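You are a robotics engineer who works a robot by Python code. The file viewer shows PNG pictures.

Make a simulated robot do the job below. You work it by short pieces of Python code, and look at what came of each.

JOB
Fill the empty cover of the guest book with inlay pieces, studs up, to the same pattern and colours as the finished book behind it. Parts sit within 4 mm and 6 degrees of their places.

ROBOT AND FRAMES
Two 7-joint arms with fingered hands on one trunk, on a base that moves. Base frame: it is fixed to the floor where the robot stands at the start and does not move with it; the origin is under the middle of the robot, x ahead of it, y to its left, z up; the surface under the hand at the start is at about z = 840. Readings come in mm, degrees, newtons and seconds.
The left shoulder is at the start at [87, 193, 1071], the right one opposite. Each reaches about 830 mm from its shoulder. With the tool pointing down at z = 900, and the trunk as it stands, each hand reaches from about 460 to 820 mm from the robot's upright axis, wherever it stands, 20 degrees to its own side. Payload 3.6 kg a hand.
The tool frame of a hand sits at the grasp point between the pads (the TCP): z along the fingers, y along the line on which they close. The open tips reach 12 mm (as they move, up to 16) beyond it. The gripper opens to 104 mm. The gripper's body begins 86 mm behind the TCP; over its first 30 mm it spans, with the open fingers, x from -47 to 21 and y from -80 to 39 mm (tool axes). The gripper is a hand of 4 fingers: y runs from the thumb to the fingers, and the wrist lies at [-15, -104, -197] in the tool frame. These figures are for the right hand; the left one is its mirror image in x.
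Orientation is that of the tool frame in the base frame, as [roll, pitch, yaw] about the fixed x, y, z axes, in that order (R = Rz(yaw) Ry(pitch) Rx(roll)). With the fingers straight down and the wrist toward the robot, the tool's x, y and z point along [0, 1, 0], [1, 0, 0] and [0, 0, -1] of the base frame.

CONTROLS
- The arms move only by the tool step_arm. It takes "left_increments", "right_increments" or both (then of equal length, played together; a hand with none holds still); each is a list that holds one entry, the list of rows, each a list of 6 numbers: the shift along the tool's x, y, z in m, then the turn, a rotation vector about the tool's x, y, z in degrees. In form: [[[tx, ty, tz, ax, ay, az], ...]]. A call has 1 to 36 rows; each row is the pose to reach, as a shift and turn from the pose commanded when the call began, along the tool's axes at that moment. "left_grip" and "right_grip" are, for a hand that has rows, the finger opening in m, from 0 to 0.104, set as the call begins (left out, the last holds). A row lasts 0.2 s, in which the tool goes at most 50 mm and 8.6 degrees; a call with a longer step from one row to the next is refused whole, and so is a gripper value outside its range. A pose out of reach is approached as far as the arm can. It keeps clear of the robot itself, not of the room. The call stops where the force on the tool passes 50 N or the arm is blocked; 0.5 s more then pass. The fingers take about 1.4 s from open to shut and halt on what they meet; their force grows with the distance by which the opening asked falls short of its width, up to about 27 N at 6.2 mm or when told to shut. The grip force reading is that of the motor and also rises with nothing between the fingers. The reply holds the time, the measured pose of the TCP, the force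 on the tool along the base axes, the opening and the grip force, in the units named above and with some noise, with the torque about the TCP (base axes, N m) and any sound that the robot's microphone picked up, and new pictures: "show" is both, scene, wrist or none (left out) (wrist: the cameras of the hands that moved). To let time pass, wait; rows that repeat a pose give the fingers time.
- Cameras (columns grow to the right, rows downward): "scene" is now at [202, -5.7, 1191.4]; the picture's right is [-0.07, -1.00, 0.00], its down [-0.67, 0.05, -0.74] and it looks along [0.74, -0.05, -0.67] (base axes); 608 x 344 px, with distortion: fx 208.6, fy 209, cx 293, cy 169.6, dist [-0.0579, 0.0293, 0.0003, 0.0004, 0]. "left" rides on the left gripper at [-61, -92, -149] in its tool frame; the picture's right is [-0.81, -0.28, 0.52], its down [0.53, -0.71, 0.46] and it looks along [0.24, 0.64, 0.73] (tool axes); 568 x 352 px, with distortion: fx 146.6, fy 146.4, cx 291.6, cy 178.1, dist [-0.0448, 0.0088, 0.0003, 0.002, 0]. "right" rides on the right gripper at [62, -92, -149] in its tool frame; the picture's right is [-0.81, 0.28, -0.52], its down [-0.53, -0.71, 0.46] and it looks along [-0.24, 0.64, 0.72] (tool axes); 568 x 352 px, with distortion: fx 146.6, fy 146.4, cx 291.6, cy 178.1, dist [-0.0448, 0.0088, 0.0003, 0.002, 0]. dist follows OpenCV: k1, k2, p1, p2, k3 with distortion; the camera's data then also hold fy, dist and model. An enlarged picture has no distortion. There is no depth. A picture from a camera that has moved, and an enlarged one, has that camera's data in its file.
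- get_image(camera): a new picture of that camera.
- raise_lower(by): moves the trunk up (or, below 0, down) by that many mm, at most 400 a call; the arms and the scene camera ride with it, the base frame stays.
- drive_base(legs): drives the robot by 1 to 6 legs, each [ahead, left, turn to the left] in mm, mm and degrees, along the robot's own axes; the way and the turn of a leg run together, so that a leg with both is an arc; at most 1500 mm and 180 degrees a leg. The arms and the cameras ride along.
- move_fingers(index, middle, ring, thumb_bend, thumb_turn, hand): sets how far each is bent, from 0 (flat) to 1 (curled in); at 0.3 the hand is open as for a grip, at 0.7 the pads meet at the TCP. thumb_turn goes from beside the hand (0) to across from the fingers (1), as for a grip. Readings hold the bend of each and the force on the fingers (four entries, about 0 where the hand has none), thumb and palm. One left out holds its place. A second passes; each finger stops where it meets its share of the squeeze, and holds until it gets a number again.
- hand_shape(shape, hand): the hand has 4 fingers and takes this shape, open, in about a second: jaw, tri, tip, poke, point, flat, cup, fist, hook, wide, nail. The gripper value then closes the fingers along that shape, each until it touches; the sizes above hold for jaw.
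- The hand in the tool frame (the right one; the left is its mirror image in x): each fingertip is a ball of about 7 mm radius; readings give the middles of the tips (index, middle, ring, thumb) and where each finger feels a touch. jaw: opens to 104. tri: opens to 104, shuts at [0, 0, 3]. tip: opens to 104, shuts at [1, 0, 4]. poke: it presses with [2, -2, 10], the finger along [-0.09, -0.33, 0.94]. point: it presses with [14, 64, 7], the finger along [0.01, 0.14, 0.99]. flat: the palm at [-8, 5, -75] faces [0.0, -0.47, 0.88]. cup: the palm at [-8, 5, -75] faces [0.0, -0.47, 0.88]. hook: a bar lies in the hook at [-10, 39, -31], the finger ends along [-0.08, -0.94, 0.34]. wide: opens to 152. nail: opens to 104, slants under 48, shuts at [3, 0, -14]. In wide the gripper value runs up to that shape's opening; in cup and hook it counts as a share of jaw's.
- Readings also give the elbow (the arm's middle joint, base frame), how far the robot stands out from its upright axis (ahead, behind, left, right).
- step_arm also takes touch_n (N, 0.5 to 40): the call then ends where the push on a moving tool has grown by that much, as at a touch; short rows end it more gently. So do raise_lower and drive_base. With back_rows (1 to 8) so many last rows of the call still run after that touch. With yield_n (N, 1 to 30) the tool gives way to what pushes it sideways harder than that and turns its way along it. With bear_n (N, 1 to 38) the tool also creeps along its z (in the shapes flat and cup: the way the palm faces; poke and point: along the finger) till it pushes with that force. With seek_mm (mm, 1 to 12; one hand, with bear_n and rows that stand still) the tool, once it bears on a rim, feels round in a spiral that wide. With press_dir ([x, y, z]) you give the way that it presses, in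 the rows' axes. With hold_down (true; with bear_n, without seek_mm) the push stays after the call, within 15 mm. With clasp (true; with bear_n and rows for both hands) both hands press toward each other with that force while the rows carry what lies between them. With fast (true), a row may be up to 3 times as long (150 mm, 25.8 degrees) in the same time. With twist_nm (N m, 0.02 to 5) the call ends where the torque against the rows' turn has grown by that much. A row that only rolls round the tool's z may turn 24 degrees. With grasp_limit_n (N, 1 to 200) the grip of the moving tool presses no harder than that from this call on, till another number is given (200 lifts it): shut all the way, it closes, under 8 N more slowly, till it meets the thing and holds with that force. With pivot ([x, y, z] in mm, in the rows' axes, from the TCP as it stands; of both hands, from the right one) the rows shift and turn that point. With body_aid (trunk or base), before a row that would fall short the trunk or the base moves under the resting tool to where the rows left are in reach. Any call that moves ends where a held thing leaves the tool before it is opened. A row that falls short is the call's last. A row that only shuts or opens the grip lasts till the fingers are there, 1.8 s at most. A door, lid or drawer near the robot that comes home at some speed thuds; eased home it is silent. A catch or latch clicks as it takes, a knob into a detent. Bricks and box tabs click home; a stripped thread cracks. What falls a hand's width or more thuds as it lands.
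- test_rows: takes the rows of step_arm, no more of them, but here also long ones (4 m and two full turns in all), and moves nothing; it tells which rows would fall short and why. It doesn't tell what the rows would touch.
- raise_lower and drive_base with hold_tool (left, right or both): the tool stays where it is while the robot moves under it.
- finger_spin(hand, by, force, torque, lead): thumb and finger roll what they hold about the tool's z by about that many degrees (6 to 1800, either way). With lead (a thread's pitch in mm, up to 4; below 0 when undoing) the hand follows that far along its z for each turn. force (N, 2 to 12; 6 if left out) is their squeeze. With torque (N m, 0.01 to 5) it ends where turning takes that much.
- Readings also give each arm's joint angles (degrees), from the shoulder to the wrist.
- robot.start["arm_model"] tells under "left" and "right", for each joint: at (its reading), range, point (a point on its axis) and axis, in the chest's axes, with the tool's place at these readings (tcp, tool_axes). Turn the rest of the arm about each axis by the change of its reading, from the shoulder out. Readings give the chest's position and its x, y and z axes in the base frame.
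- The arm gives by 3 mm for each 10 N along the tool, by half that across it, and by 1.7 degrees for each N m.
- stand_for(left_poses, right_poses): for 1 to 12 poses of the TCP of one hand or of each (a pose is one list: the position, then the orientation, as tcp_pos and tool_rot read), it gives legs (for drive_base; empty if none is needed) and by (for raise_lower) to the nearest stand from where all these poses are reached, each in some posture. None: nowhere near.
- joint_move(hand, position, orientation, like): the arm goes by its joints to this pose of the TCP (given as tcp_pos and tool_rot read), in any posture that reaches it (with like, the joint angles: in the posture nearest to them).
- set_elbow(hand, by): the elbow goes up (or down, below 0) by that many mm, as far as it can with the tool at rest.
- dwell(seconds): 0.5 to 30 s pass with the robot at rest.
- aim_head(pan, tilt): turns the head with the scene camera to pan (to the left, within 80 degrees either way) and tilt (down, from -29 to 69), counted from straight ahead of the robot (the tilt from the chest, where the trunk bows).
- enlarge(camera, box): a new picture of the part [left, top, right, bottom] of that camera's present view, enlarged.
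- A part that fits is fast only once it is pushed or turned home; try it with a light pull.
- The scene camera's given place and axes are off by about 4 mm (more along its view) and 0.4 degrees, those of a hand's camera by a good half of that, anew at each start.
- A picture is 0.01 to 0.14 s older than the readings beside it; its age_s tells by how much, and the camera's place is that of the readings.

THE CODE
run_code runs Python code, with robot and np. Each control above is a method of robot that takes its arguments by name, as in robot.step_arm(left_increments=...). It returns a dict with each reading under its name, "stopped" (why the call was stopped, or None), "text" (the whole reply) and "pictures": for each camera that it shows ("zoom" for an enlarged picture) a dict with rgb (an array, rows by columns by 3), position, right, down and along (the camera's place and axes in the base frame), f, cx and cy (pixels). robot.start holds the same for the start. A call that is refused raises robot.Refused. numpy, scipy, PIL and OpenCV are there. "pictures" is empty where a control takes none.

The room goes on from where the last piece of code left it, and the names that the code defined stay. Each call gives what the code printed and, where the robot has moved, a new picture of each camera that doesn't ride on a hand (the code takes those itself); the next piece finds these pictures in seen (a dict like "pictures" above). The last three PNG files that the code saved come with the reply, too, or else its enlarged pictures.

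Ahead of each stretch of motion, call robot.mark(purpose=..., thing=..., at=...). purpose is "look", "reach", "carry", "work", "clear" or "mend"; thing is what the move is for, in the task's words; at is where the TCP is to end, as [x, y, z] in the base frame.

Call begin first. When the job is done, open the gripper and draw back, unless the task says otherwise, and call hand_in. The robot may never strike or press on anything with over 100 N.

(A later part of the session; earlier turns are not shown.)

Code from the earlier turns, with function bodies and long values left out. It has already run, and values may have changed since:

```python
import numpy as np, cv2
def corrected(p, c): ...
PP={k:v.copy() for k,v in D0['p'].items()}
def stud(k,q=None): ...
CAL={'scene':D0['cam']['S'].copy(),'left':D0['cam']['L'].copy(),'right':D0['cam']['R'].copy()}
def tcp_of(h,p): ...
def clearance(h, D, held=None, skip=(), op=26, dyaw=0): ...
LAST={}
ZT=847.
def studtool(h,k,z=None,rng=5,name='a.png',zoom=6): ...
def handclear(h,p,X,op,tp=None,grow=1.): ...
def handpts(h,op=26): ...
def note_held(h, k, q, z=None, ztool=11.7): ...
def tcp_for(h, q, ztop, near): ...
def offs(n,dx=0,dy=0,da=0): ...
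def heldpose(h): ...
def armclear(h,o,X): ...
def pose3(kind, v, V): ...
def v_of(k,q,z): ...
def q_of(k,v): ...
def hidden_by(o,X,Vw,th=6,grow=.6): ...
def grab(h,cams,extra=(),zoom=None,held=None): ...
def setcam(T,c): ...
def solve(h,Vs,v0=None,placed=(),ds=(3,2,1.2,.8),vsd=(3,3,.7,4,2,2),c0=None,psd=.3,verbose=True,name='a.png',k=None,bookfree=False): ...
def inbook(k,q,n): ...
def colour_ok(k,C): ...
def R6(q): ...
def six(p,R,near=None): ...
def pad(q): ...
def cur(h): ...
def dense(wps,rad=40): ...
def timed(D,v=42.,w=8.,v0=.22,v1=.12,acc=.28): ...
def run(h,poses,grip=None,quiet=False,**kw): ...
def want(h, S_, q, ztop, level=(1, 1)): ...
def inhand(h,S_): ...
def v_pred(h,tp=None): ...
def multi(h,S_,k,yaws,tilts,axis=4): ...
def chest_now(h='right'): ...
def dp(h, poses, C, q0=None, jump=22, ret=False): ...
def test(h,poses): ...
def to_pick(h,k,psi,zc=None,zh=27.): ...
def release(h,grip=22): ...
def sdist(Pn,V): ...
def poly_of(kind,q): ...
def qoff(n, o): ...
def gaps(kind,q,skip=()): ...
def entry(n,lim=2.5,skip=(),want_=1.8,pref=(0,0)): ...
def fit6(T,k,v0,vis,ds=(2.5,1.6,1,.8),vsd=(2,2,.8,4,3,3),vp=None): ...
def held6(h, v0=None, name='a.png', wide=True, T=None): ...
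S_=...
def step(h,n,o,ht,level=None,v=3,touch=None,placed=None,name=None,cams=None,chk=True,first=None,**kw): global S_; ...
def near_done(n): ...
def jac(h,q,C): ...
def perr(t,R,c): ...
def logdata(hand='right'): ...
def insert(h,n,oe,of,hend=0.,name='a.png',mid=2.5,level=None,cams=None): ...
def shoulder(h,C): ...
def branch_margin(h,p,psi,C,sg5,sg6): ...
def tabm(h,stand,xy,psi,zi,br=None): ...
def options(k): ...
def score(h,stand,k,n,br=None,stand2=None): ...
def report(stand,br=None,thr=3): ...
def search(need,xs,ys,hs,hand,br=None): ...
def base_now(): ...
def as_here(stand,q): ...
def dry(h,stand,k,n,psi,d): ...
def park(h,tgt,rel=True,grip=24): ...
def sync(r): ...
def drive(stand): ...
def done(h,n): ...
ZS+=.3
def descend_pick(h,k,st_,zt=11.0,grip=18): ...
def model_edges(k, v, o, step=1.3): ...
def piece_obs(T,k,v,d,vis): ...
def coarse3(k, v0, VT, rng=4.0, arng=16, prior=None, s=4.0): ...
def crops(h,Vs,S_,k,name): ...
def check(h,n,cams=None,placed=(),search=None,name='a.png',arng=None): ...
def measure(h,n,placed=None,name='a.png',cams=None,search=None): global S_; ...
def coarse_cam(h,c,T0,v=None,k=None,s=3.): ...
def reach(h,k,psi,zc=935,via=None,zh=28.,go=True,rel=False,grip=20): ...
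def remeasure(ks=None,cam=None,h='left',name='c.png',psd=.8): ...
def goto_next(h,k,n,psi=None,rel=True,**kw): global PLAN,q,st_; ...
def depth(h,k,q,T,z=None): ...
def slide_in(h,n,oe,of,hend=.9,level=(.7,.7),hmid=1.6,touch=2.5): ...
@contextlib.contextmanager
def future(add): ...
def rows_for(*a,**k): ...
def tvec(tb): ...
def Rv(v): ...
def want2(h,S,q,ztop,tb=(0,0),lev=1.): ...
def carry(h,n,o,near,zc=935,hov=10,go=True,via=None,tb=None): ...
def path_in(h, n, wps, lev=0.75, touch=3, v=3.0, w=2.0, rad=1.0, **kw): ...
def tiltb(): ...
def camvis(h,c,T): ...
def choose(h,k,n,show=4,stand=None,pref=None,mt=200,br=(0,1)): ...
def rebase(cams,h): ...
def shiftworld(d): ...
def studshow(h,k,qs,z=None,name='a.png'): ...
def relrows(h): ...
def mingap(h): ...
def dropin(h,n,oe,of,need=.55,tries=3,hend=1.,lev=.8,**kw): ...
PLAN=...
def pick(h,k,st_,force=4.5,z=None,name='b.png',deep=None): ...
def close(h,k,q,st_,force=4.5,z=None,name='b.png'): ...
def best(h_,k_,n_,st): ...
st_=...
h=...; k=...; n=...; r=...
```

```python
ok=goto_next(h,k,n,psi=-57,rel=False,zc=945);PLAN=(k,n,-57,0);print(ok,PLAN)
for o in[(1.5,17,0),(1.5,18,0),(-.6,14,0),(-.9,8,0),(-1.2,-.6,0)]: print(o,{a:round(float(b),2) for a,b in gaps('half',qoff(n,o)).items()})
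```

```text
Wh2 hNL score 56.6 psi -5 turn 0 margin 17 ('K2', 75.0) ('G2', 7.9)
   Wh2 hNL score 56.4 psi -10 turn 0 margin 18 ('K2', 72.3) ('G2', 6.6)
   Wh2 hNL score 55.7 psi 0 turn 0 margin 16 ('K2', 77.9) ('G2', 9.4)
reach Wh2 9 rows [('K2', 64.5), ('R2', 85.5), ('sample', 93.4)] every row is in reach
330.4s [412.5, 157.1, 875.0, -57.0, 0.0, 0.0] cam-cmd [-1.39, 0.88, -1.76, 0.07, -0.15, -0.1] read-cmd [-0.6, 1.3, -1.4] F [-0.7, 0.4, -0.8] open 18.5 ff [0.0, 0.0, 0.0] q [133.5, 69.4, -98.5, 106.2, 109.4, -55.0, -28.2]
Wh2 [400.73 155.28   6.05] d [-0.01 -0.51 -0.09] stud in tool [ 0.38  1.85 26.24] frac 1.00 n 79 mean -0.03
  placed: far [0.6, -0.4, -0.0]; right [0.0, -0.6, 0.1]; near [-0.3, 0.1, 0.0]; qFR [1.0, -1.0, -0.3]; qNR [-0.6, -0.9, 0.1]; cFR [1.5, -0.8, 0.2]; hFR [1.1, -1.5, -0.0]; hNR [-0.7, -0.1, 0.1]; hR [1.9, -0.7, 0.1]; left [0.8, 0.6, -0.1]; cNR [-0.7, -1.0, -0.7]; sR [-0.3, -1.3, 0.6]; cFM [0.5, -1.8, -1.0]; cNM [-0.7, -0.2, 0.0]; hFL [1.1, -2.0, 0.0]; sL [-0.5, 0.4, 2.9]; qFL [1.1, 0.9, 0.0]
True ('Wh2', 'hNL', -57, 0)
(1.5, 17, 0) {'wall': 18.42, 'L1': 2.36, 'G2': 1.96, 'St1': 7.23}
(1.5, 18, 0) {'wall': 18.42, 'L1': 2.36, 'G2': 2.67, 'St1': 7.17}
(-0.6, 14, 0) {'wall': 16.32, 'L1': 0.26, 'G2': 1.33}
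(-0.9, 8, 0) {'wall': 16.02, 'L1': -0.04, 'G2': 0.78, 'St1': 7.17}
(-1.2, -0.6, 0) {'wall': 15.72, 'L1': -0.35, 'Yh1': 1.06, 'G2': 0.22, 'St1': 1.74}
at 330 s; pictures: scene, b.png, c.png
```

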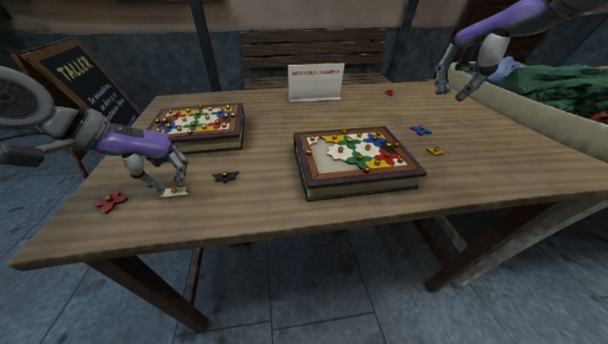

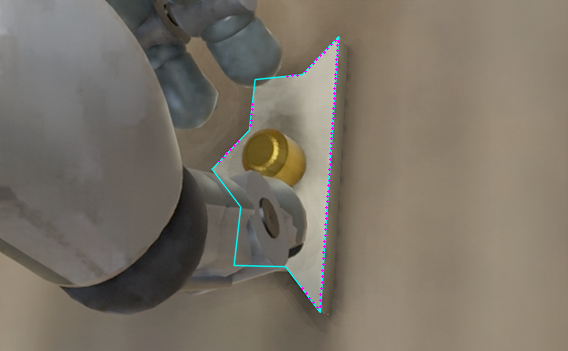

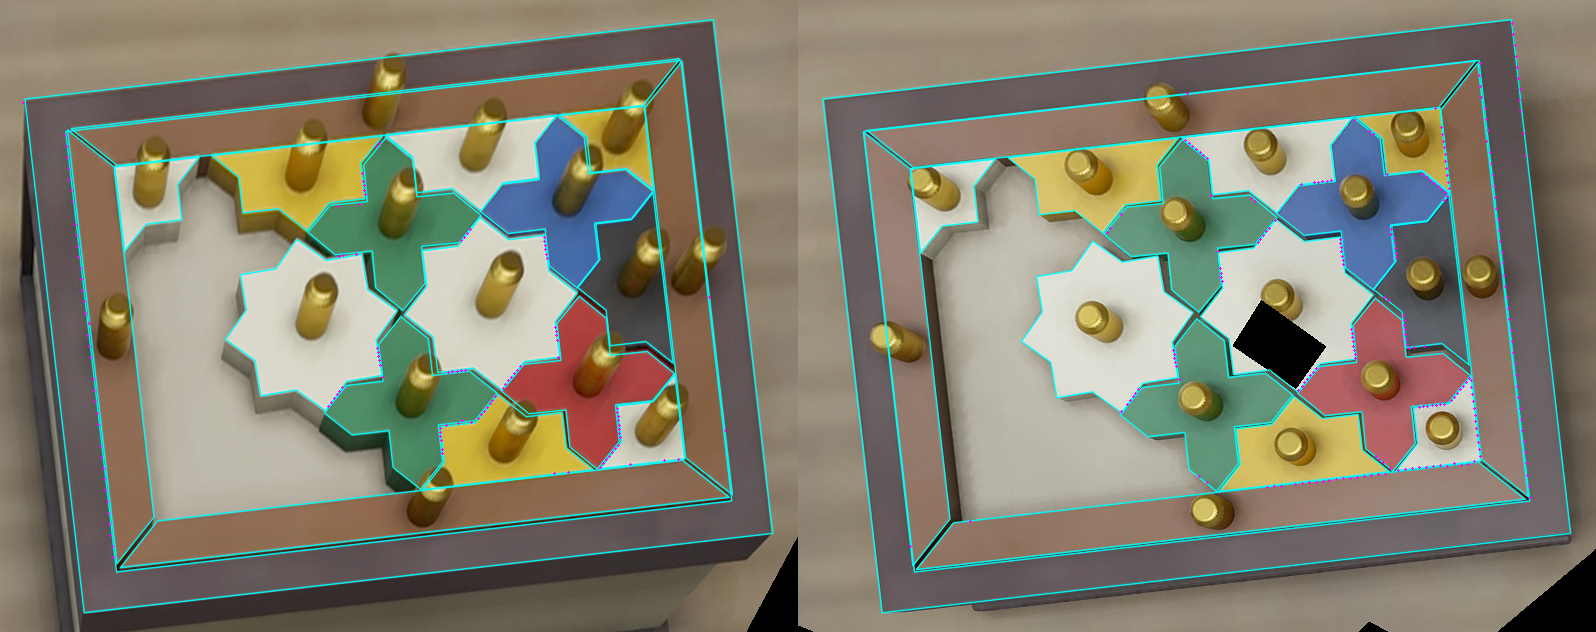

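```python
r=pick(h,k,st_)
if r:
    o_=np.array([2.2,19.,0]);r=carry(h,n,o_,PLAN[2]+PLAN[3],zc=938,hov=10.5)
    if r: measure(h,n,search=True);print(tiltb())
```

```text
331.8s [412.8, 157.1, 859.4, -57.0, -0.0, -0.0] cam-cmd [-0.48, 0.4, -0.72, -0.02, -0.03, -0.03] read-cmd [-0.6, -1.0, -0.3] F [0.2, -0.3, 0.9] open 17.1 ff [0.0, 0.0, 0.3] q [131.5, 69.2, -98.9, 106.1, 108.5, -53.1, -28.8] | left_touch: [None, None, None, [-1.4, -20.2, 12.5]]
Wh2 [401.33 155.07   5.97] d [ 0.6  -0.2  -0.09] stud in tool [-0.02  1.44 11.77] frac 1.00 n 40 mean -0.00
  z cam 11.8 read 12.4 vision 11.7 (38) -> 12.0
333.1s [412.8, 157.1, 859.4, -57.0, -0.0, -0.0] cam-cmd [-0.61, 0.17, -0.43, -0.03, -0.03, -0.02] read-cmd [-0.7, -1.1, -0.1] F [0.3, -0.8, 0.4] open 1.2 ff [2.4, 3.4, 4.4] q [131.5, 69.2, -98.9, 106.1, 108.5, -53.1, -28.7] | left_mean force: [0.13, -0.06, 0.55] | left_touch: [[-4.8, 5.4, 4.1], [5.1, 7.0, 5.4], None, [0.2, -3.3, 3.6]]
held Wh2 [-0.07  0.89 11.3 ] 62.97
  in hand Wh2 [-0.72  1.77 11.26] dyaw 63.40 normal in tool [ 0.  -0.2] fit 56/65
carry Wh2 hNL [ 433.4 -192.6  912.9  -56.8    0.     0. ] 18 rows {'hand': [('book', 11.1), ('G2', 25.9), ('St1', 26.4)], 'piece': [('book', 4.5), ('L1', 17.4), ('G2', 25.2)]} every row is in reach
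337.2s [433.4, -192.6, 912.9, -56.8, 0.0, 0.0] cam-cmd [-1.15, -0.73, -0.29, -0.16, 0.03, 0.02] read-cmd [-0.1, -0.0, -0.2] F [-1.1, -0.3, -0.5] open 1.9 ff [2.2, 3.3, 4.1] q [141.1, 15.1, -100.3, 94.2, 91.2, -48.3, 23.4] | left_touch: [[-4.8, 5.9, 3.9], [5.6, 7.1, 4.0], None, [0.0, -3.7, 3.4]]
  fit left 94/107 scene 83/124 right 93/108 sd [0.09, 0.11, 0.16, 0.21, 0.36, 0.56] in tool [-0.28, 2.18, 11.11] 63.82 tcp-cmd [-0.87, -0.87, -0.38]
  => off [ 1.56 17.92  0.34] height 10.17 tilt [-0.54 -1.18]
  gaps {'L1': 2.24, 'G2': 2.52} neighbours moved {}
[-0.67 -1.11]
at 337 s; pictures: scene, b.png, a.png
```

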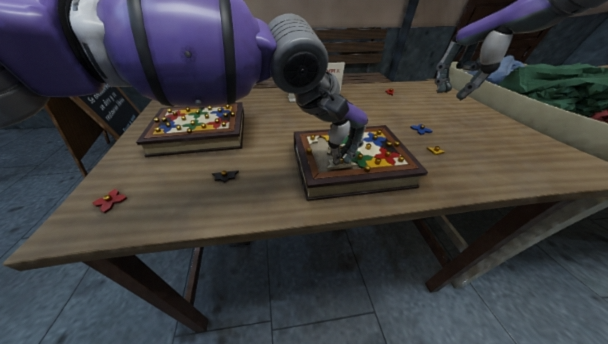

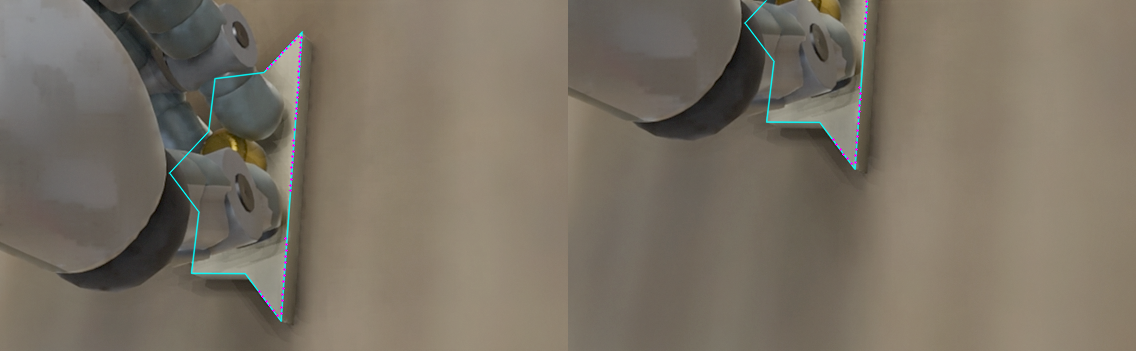

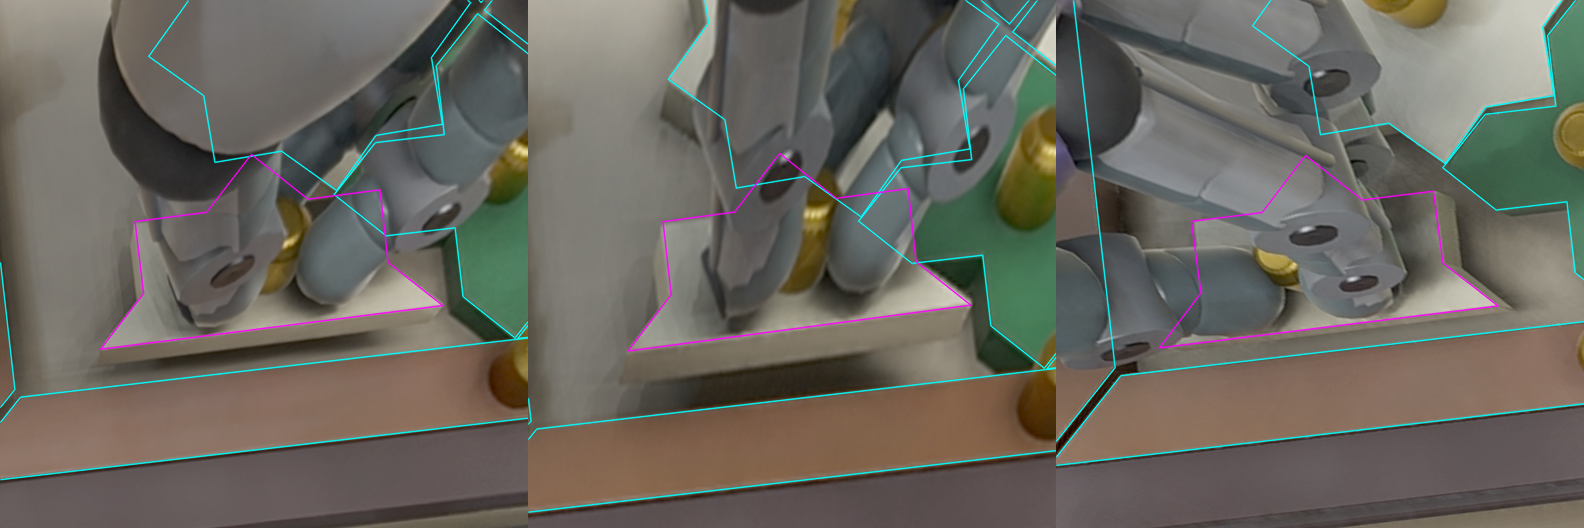

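```python
path_in(h,n,[(1.5,18,0,7.5),(1.5,17.8,0,3.2),(-.7,14.5,0,2.1),(-1.0,3,0,1.5),(-1.6,-.6,0,1.2)],lev=0,v=3.3,touch=3.5);print(tiltb())
```

```text
move [-1.0, -18.76, -8.97, -0.34, 0.01, -0.0] 9 rows
339.4s [432.2, -211.5, 903.9, -57.2, 0.0, 0.0] cam-cmd [0.01, 1.83, -0.56, 0.24, 0.03, -0.04] read-cmd [0.9, 0.7, -0.8] F [2.0, 0.4, -0.6] open 2.3 ff [2.0, 4.3, 4.0] q [139.6, 12.1, -101.1, 92.4, 89.2, -47.3, 25.3] | left_touch: [[-5.0, 6.2, 4.4], [4.6, 6.9, 4.4], None, [0.1, -2.6, 3.2]]
  fit left 53/60 scene 61/72 right 41/49 sd [0.11, 0.13, 0.2, 0.25, 0.41, 1.02] in tool [0.24, 2.28, 11.52] 63.41 tcp-cmd [-0.83, 1.01, -0.54]
  => off [-0.83  1.4  -0.03] height 0.63 tilt [ 0.38 -1.06]
  gaps {'L1': 0.01, 'Yh1': 2.98, 'G2': 0.72, 'St1': 2.7} neighbours moved {}
[ 0.25 -1.1 ]
at 339 s; pictures: scene, a.png
```

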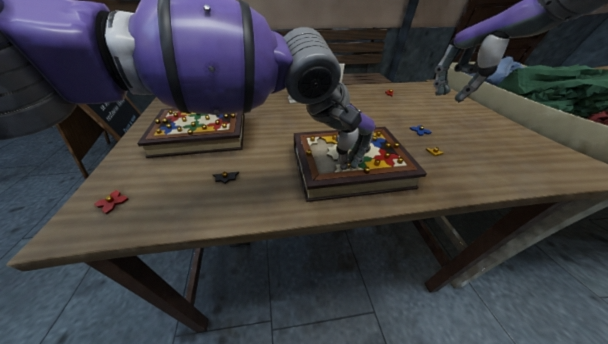

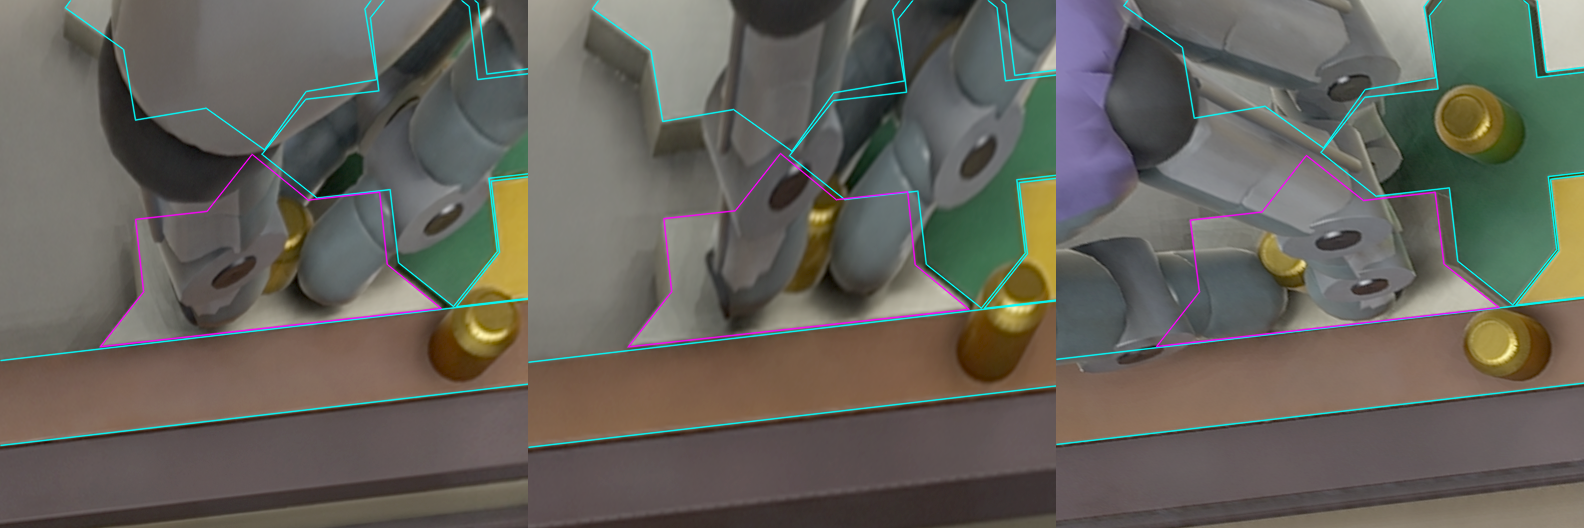

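```python
path_in(h,n,[(-.7,-.8,0,1.1)],lev=0,v=2,touch=3.5)
if abs(S_['off'][:2]).max()<2 and S_['v'][2]-ZS<2.2:
    done(h,n);k='K2';n='hL';a,d=choose(h,k,n,show=3);print(dry(h,base_now(),k,n,a,d))
    for o in[(-1,-1,0),(-1.5,-2,0),(-2,-2,0),(-2,-1.5,0),(-2.5,-1.5,0),(0,1.,0)]: print(o,{a:round(float(b),2) for a,b in gaps('half',qoff(n,o)).items()})
    entry(n,lim=3.5,want_=2.5)
```

```text
move [0.38, -2.17, 0.47, 0.03, -0.0, -0.0] 2 rows
340.2s [432.5, -213.7, 904.3, -57.2, 0.0, 0.0] cam-cmd [-0.45, 0.36, 0.9, 0.17, 0.04, -0.06] read-cmd [0.2, 1.0, -0.4] F [1.1, 1.2, -0.2] open 1.3 ff [2.4, 4.7, 5.2] q [139.6, 11.6, -100.9, 91.9, 89.3, -47.4, 25.3] | left_touch: [[-4.8, 6.0, 3.7], [4.9, 7.2, 4.9], None, [-0.3, -2.7, 3.5]]
  fit left 53/59 scene 61/70 right 42/45 sd [0.11, 0.13, 0.18, 0.26, 0.41, 0.94] in tool [0.26, 2.27, 11.65] 63.54 tcp-cmd [-0.9, 0.52, -0.24]
  => off [-0.82 -1.27  0.05] height 1.28 tilt [ 0.87 -1.38]
  gaps {'L1': 0.02, 'Yh1': 0.29, 'G2': -0.45, 'St1': 1.23} neighbours moved {'Yh1': [0.1, -0.5, -0.2], 'G2': [0.0, -0.6, -0.2]}
   K2 hL score 54.3 psi -90 turn 89 margin 25 ('sample', 68.0) ('S1', 7.8)
   K2 hL score 54.1 psi -95 turn 89 margin 27 ('sample', 65.3) ('S1', 9.1)
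   K2 hL score 53.9 psi -100 turn 89 margin 28 ('sample', 61.8) ('S1', 8.7)
every row is in reach
(-1, -1, 0) {'wall': 17.92, 'S1': 2.12, 'St1': 0.38, 'Wq2': 4.01}
(-1.5, -2, 0) {'wall': 18.92, 'S1': 3.12, 'St1': -0.7, 'Wq2': 4.97}
(-2, -2, 0) {'wall': 18.92, 'S1': 3.12, 'St1': -1.03, 'Wq2': 5.38}
(-2, -1.5, 0) {'wall': 18.42, 'S1': 2.62, 'St1': -0.66, 'Wq2': 5.13}
(-2.5, -1.5, 0) {'wall': 18.42, 'S1': 2.62, 'St1': -0.41, 'Wq2': 5.57}
(0, 1.0, 0) {'wall': 15.92, 'S1': 0.11, 'St1': 2.54, 'Wq2': 2.51}
entry hL [ 1.48 -0.96 -0.  ] {'wall': 17.88, 'S1': 2.08, 'St1': 2.07, 'Wq2': 2.07}
at 340 s; pictures: scene, a.png
```

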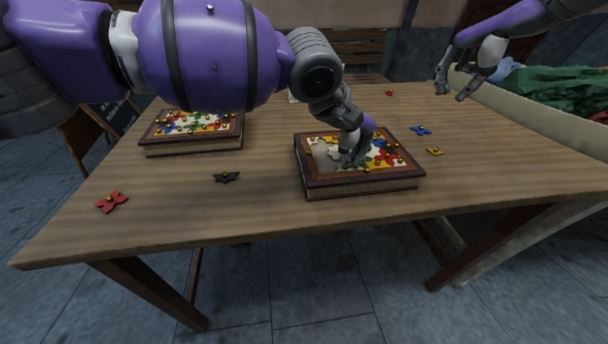

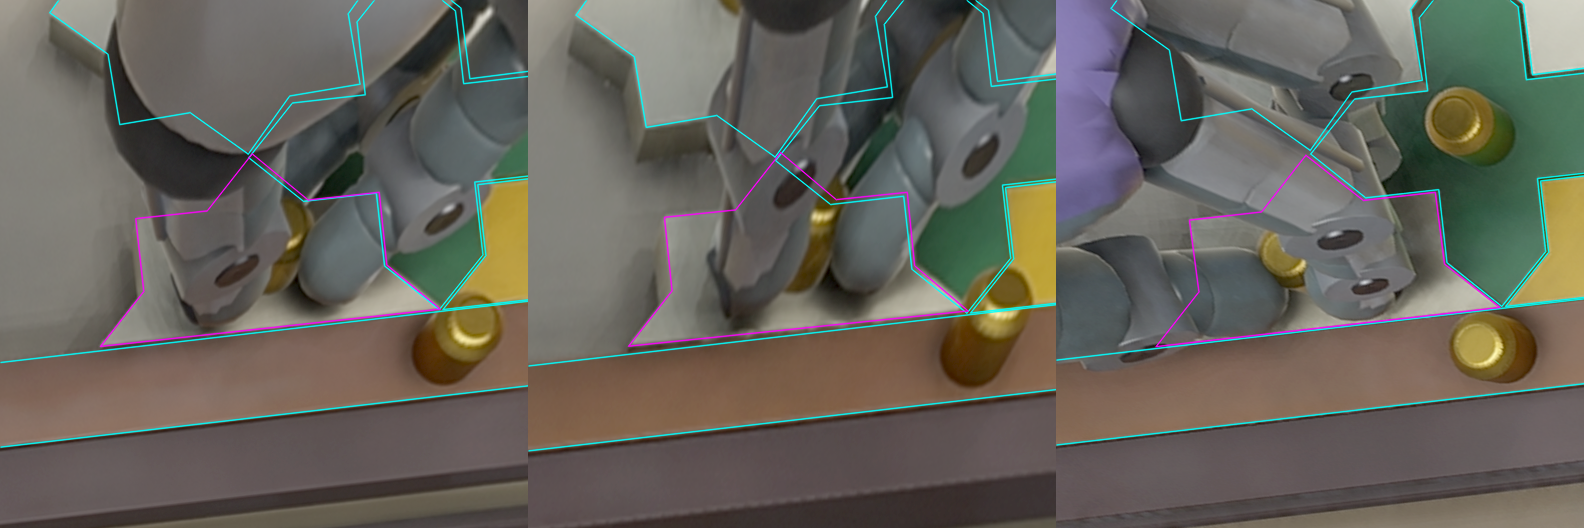

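```python
for p_ in('G2','Yh1'): PP[p_]=S_['p'][p_].copy()
ok=goto_next(h,k,n,psi=-93,zc=938,grip=16);print(ok,PLAN);o_=entry(n,lim=3.5,want_=2.5)
```

```text
K2 hL score 54.3 psi -90 turn 89 margin 25 ('sample', 68.0) ('S1', 7.8)
   K2 hL score 54.1 psi -95 turn 89 margin 27 ('sample', 65.3) ('S1', 9.1)
   K2 hL score 53.9 psi -100 turn 89 margin 28 ('sample', 61.8) ('S1', 8.7)
reach K2 15 rows [('G2', 10.3), ('Wh2', 11.5), ('L1', 13.7)] every row is in reach
344.5s [458.2, 57.2, 875.0, -93.0, 0.0, 0.0] cam-cmd [-1.63, -0.23, 2.89, 0.08, 0.04, -0.12] read-cmd [-1.7, 0.2, -0.1] F [-0.3, 0.1, 0.3] open 13.1 ff [0.1, 0.0, 0.1] q [123.3, 43.2, -85.1, 82.0, 119.8, -73.8, -60.3]
K2 [471.9   57.48 187.71] d [ 2.02 -1.29  0.17] stud in tool [ 3.65  0.93 30.9 ] frac 0.97 n 62 mean 0.02
  placed: far [0.6, -0.3, -0.0]; right [0.1, -0.4, 0.0]; near [-0.2, -0.4, 0.0] moved [0.0, -0.5, 0.0]; qFR [1.0, -0.8, -0.2]; qNR [-0.6, -0.7, 0.1]; cFR [1.4, -0.7, 0.2]; hFR [1.1, -1.3, -0.0]; hNR [-0.7, -0.9, 0.0]; hR [1.9, -0.5, 0.1]; left [0.8, 0.6, -0.1]; cNR [-0.7, -0.7, -0.8]; sR [-0.3, -1.1, 0.7]; cFM [0.5, -1.7, -1.0]; cNM [-0.9, -1.1, -0.4]; hFL [1.1, -1.9, 0.0]; sL [-0.5, 0.5, 3.0]; qFL [1.0, 1.0, 0.0]; hNL [-0.7, -1.6, -0.0] moved [0.1, -0.4, -0.1]
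True ('K2', 'hL', -93, 89)
entry hL [ 1.43 -0.87 -0.  ] {'wall': 17.78, 'S1': 2.06, 'St1': 2.06, 'Wq2': 2.06}
at 345 s; pictures: scene, b.png, c.png
```

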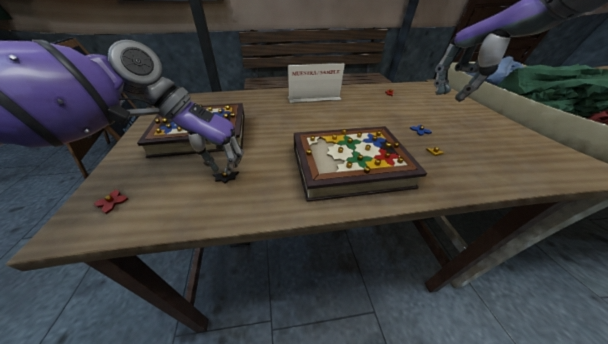

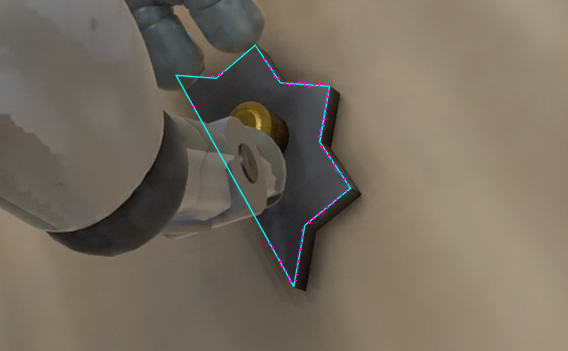

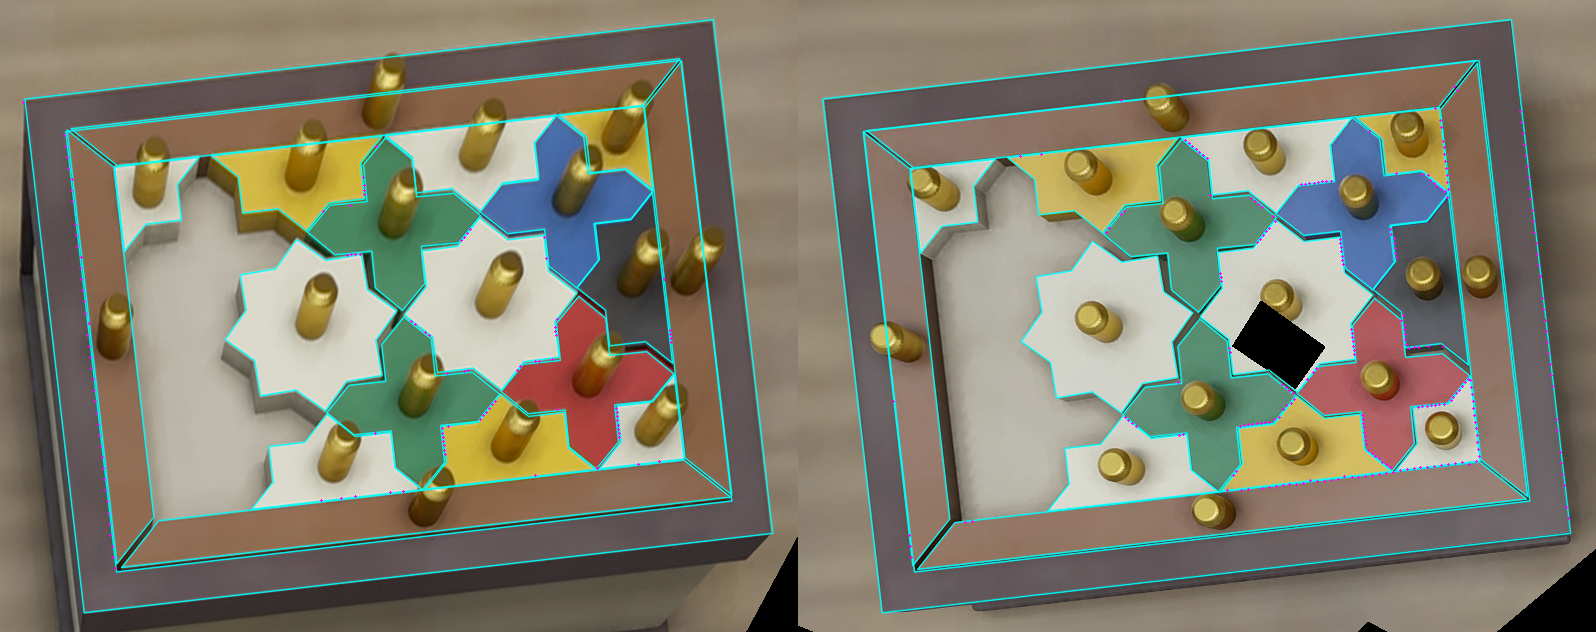

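```python
q,ob,T,st_=studtool(h,k,rng=0,name=None);zv=depth(h,k,q,T);zr=LAST[h][0][h+'_tcp_pos'][2]-ZT+.3;print(zv,zr)
ze=.4*st_[2]+.3*zr+.3*zv[0];o=(corrected(LAST[h][1],CAL[h])['position']-tcp_of(h,LAST[h][1])[0])@tcp_of(h,LAST[h][1])[1];s2=o+(st_-o)*(ze-o[2])/(st_[2]-o[2]);print(s2)
r=descend_pick(h,k,s2,11.3)
q,ob,T,st_=studtool(h,k,rng=0,name='b.png');print(depth(h,k,q,T),r[h+'_tcp_pos'][2]-ZT+.3)
```

```text
K2 [471.9   57.42 187.61] d [-0.01 -0.06 -0.09] stud in tool [ 3.64  0.97 30.9 ] frac 0.91 n 58 mean 0.06
(np.float64(28.887835693254793), np.int64(55)) 28.745794079917506
[ 3.18881139  0.32940394 29.6506697 ]
346.2s [460.7, 57.9, 857.9, -93.0, 0.0, -0.0] cam-cmd [0.5, -0.36, -0.09, -0.0, 0.09, -0.1] read-cmd [-0.2, 0.4, 0.7] F [0.4, -0.4, 2.9] open 16.1 ff [0.5, 1.0, 0.2] q [123.5, 42.6, -87.6, 80.5, 120.7, -72.1, -62.5] | left_touch: [[-7.7, 17.3, 12.1], [12.1, 14.1, 11.9], None, None]
K2 [470.59  57.43 187.27] d [-1.31 -0.05 -0.43] stud in tool [-2.3   1.79 10.89] frac 0.97 n 37 mean -0.06
(np.float64(11.68046098718794), np.int64(39)) 11.945794079917551
at 346 s; pictures: scene, b.png
```

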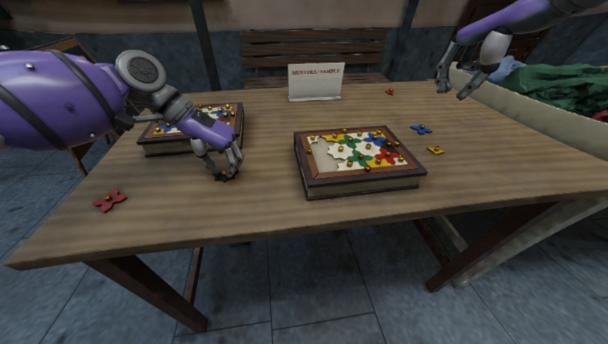

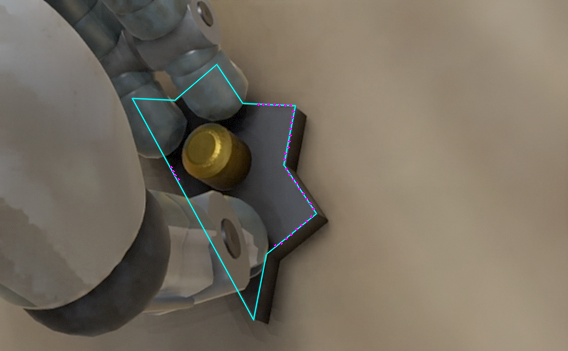

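```python
c=cur(h);Rt=R6(c);r=run(h,[c+[0,0,.6,0,0,0],c+np.r_[Rt@[-1.7,.3,-.6],0,0,0]])
q,ob,T,st_=studtool(h,k,rng=0,name=None);PP[k]=q;print(depth(h,k,q,T),r[h+'_tcp_pos'][2]-ZT+.3)
if abs(st_[0])<2 and st_[2]<12.3:
    r=close(h,k,q,st_)
    if r:
        r=carry(h,n,o_+[.7,0,0],PLAN[2]+PLAN[3],zc=938,hov=10.5)
        if r: measure(h,n,search=True);print(tiltb())
```

```text
347.1s [459.0, 57.7, 858.5, -93.0, 0.0, -0.0] cam-cmd [0.68, 0.52, 0.16, 0.01, 0.03, -0.15] read-cmd [1.1, 1.3, -0.1] F [0.6, 0.5, 1.2] open 20.0 ff [0.2, 0.2, 0.1] q [123.4, 42.8, -87.6, 80.9, 120.7, -72.0, -62.3]
K2 [471.13  58.68 190.18] d [-0.77  1.2   2.47] stud in tool [-0.15  1.66 11.75] frac 0.80 n 32 mean 0.06
(np.float64(11.624800683055986), np.int64(39)) 11.745794079917506
348.4s [459.0, 57.7, 858.5, -93.0, 0.0, -0.0] cam-cmd [0.46, -0.59, 0.54, -0.0, 0.03, -0.04] read-cmd [1.8, -0.3, 0.2] F [-0.9, 0.5, 0.3] open 1.8 ff [3.8, 1.4, 3.5] q [123.5, 42.7, -87.6, 80.9, 120.7, -72.0, -62.2] | left_mean force: [-0.06, -0.06, 1.56] | left_touch: [[-5.1, 8.0, 8.8], [4.3, 3.5, 3.9], None, [0.1, -4.1, 4.4]]
held K2 [-0.28  0.07 11.3 ] -76.82
  in hand K2 [-0.97  0.71 11.46] dyaw -78.94 normal in tool [-0.2  0. ] fit 43/46
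carry K2 hL [ 481.2 -155.4  913.1   -4.5    0.     0. ] 20 rows {'hand': [('S1', 8.1), ('book', 13.4), ('Wq2', 25.0)], 'piece': [('S1', 2.7), ('book', 6.8), ('Wq2', 16.5)]} every row is in reach
352.8s [481.2, -155.4, 913.1, -4.5, 0.0, 0.0] cam-cmd [2.37, -1.2, -0.86, 0.1, 0.28, -0.07] read-cmd [1.0, -0.1, -1.3] F [0.0, -0.5, 1.1] open 3.4 ff [2.9, 2.3, 4.1] q [145.6, 8.3, -106.0, 91.4, 73.0, -68.8, 82.4] | left_touch: [[-5.2, 6.0, 4.1], [4.5, 3.5, 4.5], None, [-0.7, -5.1, 3.6]]
  fit left 69/78 scene 82/127 right 89/95 sd [0.1, 0.08, 0.17, 0.24, 0.62, 0.43] in tool [-1.06, 0.88, 11.27] -79.94 tcp-cmd [0.36, 0.64, -0.51]
  => off [ 3.41 -0.69 -0.82] height 9.72 tilt [ 0.83 -0.4 ]
  gaps {'S1': 1.5, 'St1': 3.32, 'Wq2': 0.74} neighbours moved {}
[ 0.78 -0.49]
at 353 s; pictures: scene, b.png, a.png
```

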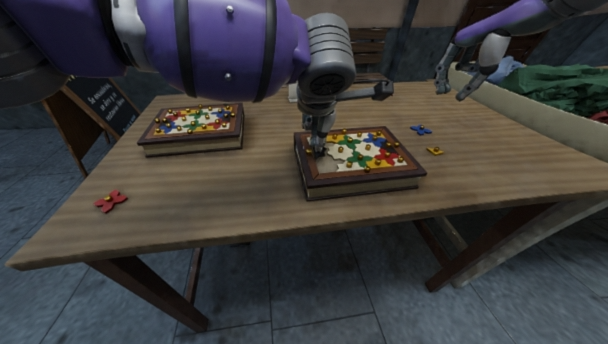

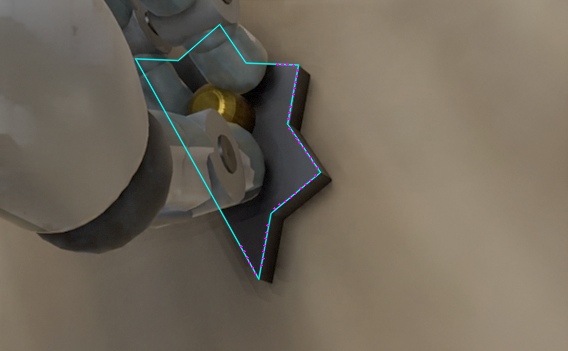

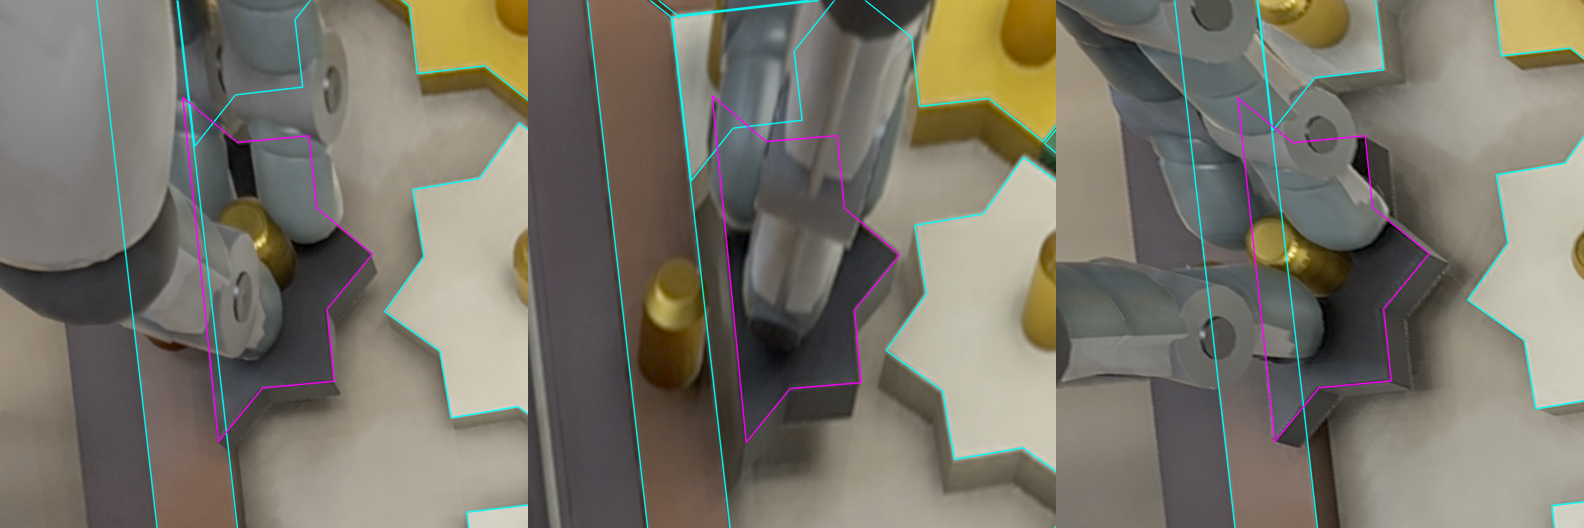

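```python
path_in(h,n,[(1.5,-.9,0,7.4),(1.4,-.8,0,3.2),(.5,.6,0,1.9),(.2,1.3,0,1.1)],lev=0,v=2.3,touch=3,rad=.7);print(tiltb())
```

```text
move [-3.43, 1.6, -8.62, 0.82, -0.01, -0.01] 6 rows
354.3s [478.5, -154.0, 904.1, -3.6, 0.1, -0.0] cam-cmd [0.05, -0.59, -0.2, -0.29, 0.17, 0.0] read-cmd [-0.3, -0.8, -1.3] F [0.5, -0.1, 0.0] open 3.4 ff [2.9, 2.5, 4.1] q [145.0, 8.5, -106.4, 92.9, 71.7, -69.0, 84.4] | left_touch: [[-5.3, 6.9, 4.5], [5.6, 4.3, 3.8], None, [-0.2, -5.6, 4.5]]
  fit left 34/45 scene 41/66 right 38/47 sd [0.15, 0.16, 0.32, 0.43, 1.11, 0.86] in tool [-1.04, 0.96, 11.21] -79.49 tcp-cmd [-0.58, 0.02, -0.45]
  => off [-0.73  0.79  0.06] height 1.22 tilt [ 0.92 -0.12]
  gaps {'S1': 0.38, 'St1': 1.85, 'Wq2': 3.2} neighbours moved {}
[ 0.91 -0.22]
at 354 s; pictures: scene, a.png
```

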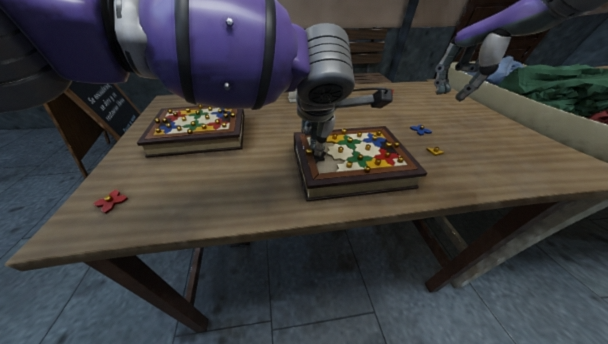

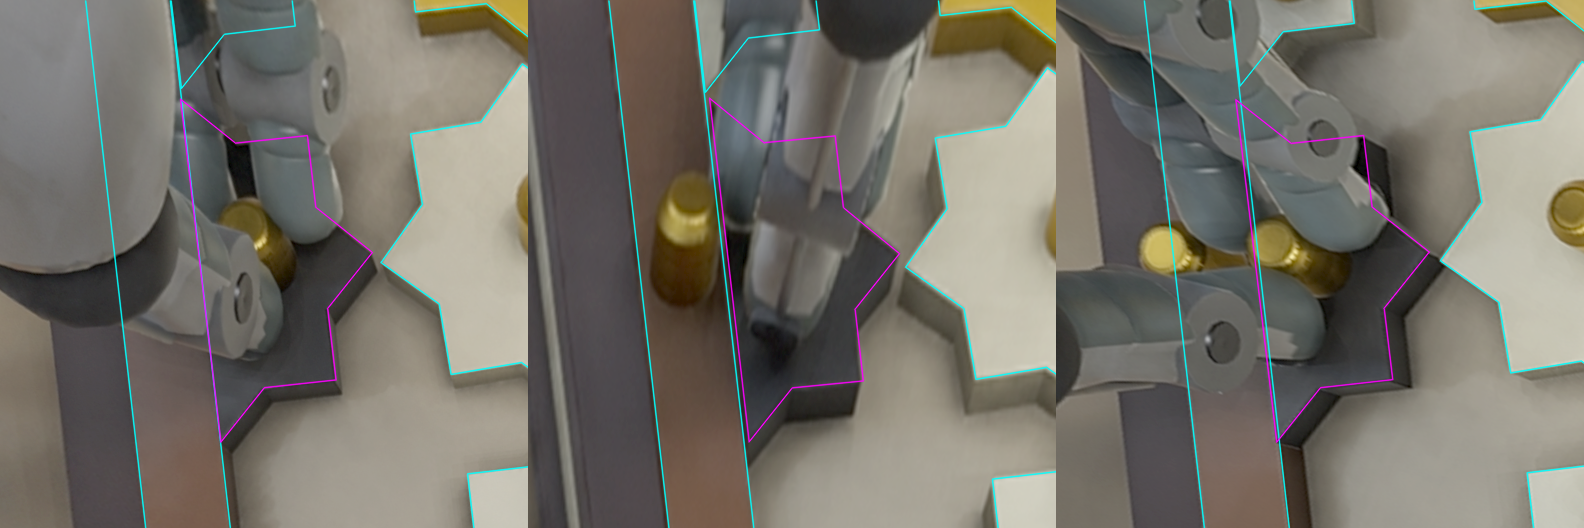

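```python
path_in(h,n,[(.35,1.25,0,1.1)],lev=0,v=2,touch=3.5)
if abs(S_['off'][:2]).max()<2 and S_['v'][2]-ZS<2.2:
    done(h,n);k='R2';n='cFL';a,d=choose(h,k,n,show=3);print(dry(h,base_now(),k,n,a,d))
    ok=goto_next(h,k,n,zc=938,grip=17);print(ok,PLAN);o_=entry(n)
```

```text
move [1.02, 0.59, -0.12, -0.06, 0.0, 0.0] 2 rows
355.2s [479.5, -153.4, 903.9, -3.7, 0.1, -0.0] cam-cmd [1.04, -1.77, -0.81, -0.21, 0.12, -0.01] read-cmd [0.3, 0.6, -1.1] F [0.4, -0.3, -0.4] open 3.0 ff [2.8, 2.3, 3.9] q [144.9, 8.4, -106.4, 92.6, 71.7, -69.0, 84.2] | left_touch: [[-5.2, 6.1, 3.3], [5.1, 3.9, 4.5], None, [-0.6, -5.5, 3.8]]
  fit left 36/43 scene 43/66 right 37/45 sd [0.15, 0.15, 0.32, 0.42, 1.1, 0.84] in tool [-0.96, 0.98, 11.24] -79.18 tcp-cmd [-0.36, -0.36, -0.41]
  => off [0.57 0.92 0.4 ] height 1.11 tilt [ 1.04 -0.01]
  gaps {'S1': 0.05, 'St1': 2.9, 'Wq2': 1.98} neighbours moved {}
   R2 cFL score 57.0 psi -45 turn -7 margin 32 ('sample', 95.9) ('K2', 6.9)
   R2 cFL score 53.8 psi -50 turn -7 margin 32 ('sample', 96.0) ('Yh2', 5.9)
   R2 cFL score 53.3 psi -40 turn -7 margin 32 ('sample', 95.7) ('K2', 5.6)
every row is in reach
   R2 cFL score 57.0 psi -45 turn -7 margin 32 ('sample', 95.9) ('K2', 6.9)
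   R2 cFL score 53.8 psi -50 turn -7 margin 32 ('sample', 96.0) ('Yh2', 5.9)
   R2 cFL score 53.3 psi -40 turn -7 margin 32 ('sample', 95.7) ('K2', 5.6)
reach R2 19 rows [('K2', 11.5), ('S1', 14.8), ('book', 15.1)] every row is in reach
360.5s [390.8, 284.0, 875.0, -45.0, 0.0, 0.0] cam-cmd [-2.13, -0.6, -1.05, 0.08, 0.08, 0.25] read-cmd [-0.1, 0.3, -0.7] F [-0.2, -0.1, -0.7] open 15.1 ff [0.2, 0.0, 0.1] q [137.4, 83.0, -101.7, 100.3, 112.2, -59.4, -35.7]
R2 [390.28 281.88  13.26] d [-0.54 -2.15 -0.07] stud in tool [ 0.08  2.33 26.94] frac 0.94 n 79 mean -0.06
  placed: far [0.6, -0.3, -0.0]; right [0.0, -0.3, 0.0]; near [-0.2, -0.4, 0.0]; qFR [1.0, -0.7, -0.3]; qNR [-0.6, -0.7, 0.1]; cFR [1.4, -0.6, 0.2]; hFR [1.1, -1.2, 0.0]; hNR [-0.7, -0.9, 0.0]; hR [1.9, -0.4, 0.2]; left [0.7, 0.7, -0.1]; cNR [-0.7, -0.7, -0.8]; sR [-0.3, -1.1, 0.6]; cFM [0.5, -1.7, -1.0]; cNM [-1.0, -1.0, -0.4]; hFL [1.0, -1.8, 0.0]; sL [-0.5, 0.5, 3.0]; qFL [1.0, 1.1, 0.1]; hNL [-0.7, -1.6, -0.0]; hL [-0.0, 1.4, -0.0] moved [-0.6, 0.5, -0.4]
True ('R2', 'cFL', np.float64(-45.0), -7)
entry cFL [ 0.76  1.06 -1.25] {'wall': 15.99, 'L2': 0.59, 'S1': 0.29, 'G1': 3.71, 'Yh2': 1.16, 'St1': 0.28, 'Wq2': 0.29, 'K2': 0.42}
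at 361 s; pictures: scene, a.png, b.png, c.png
```

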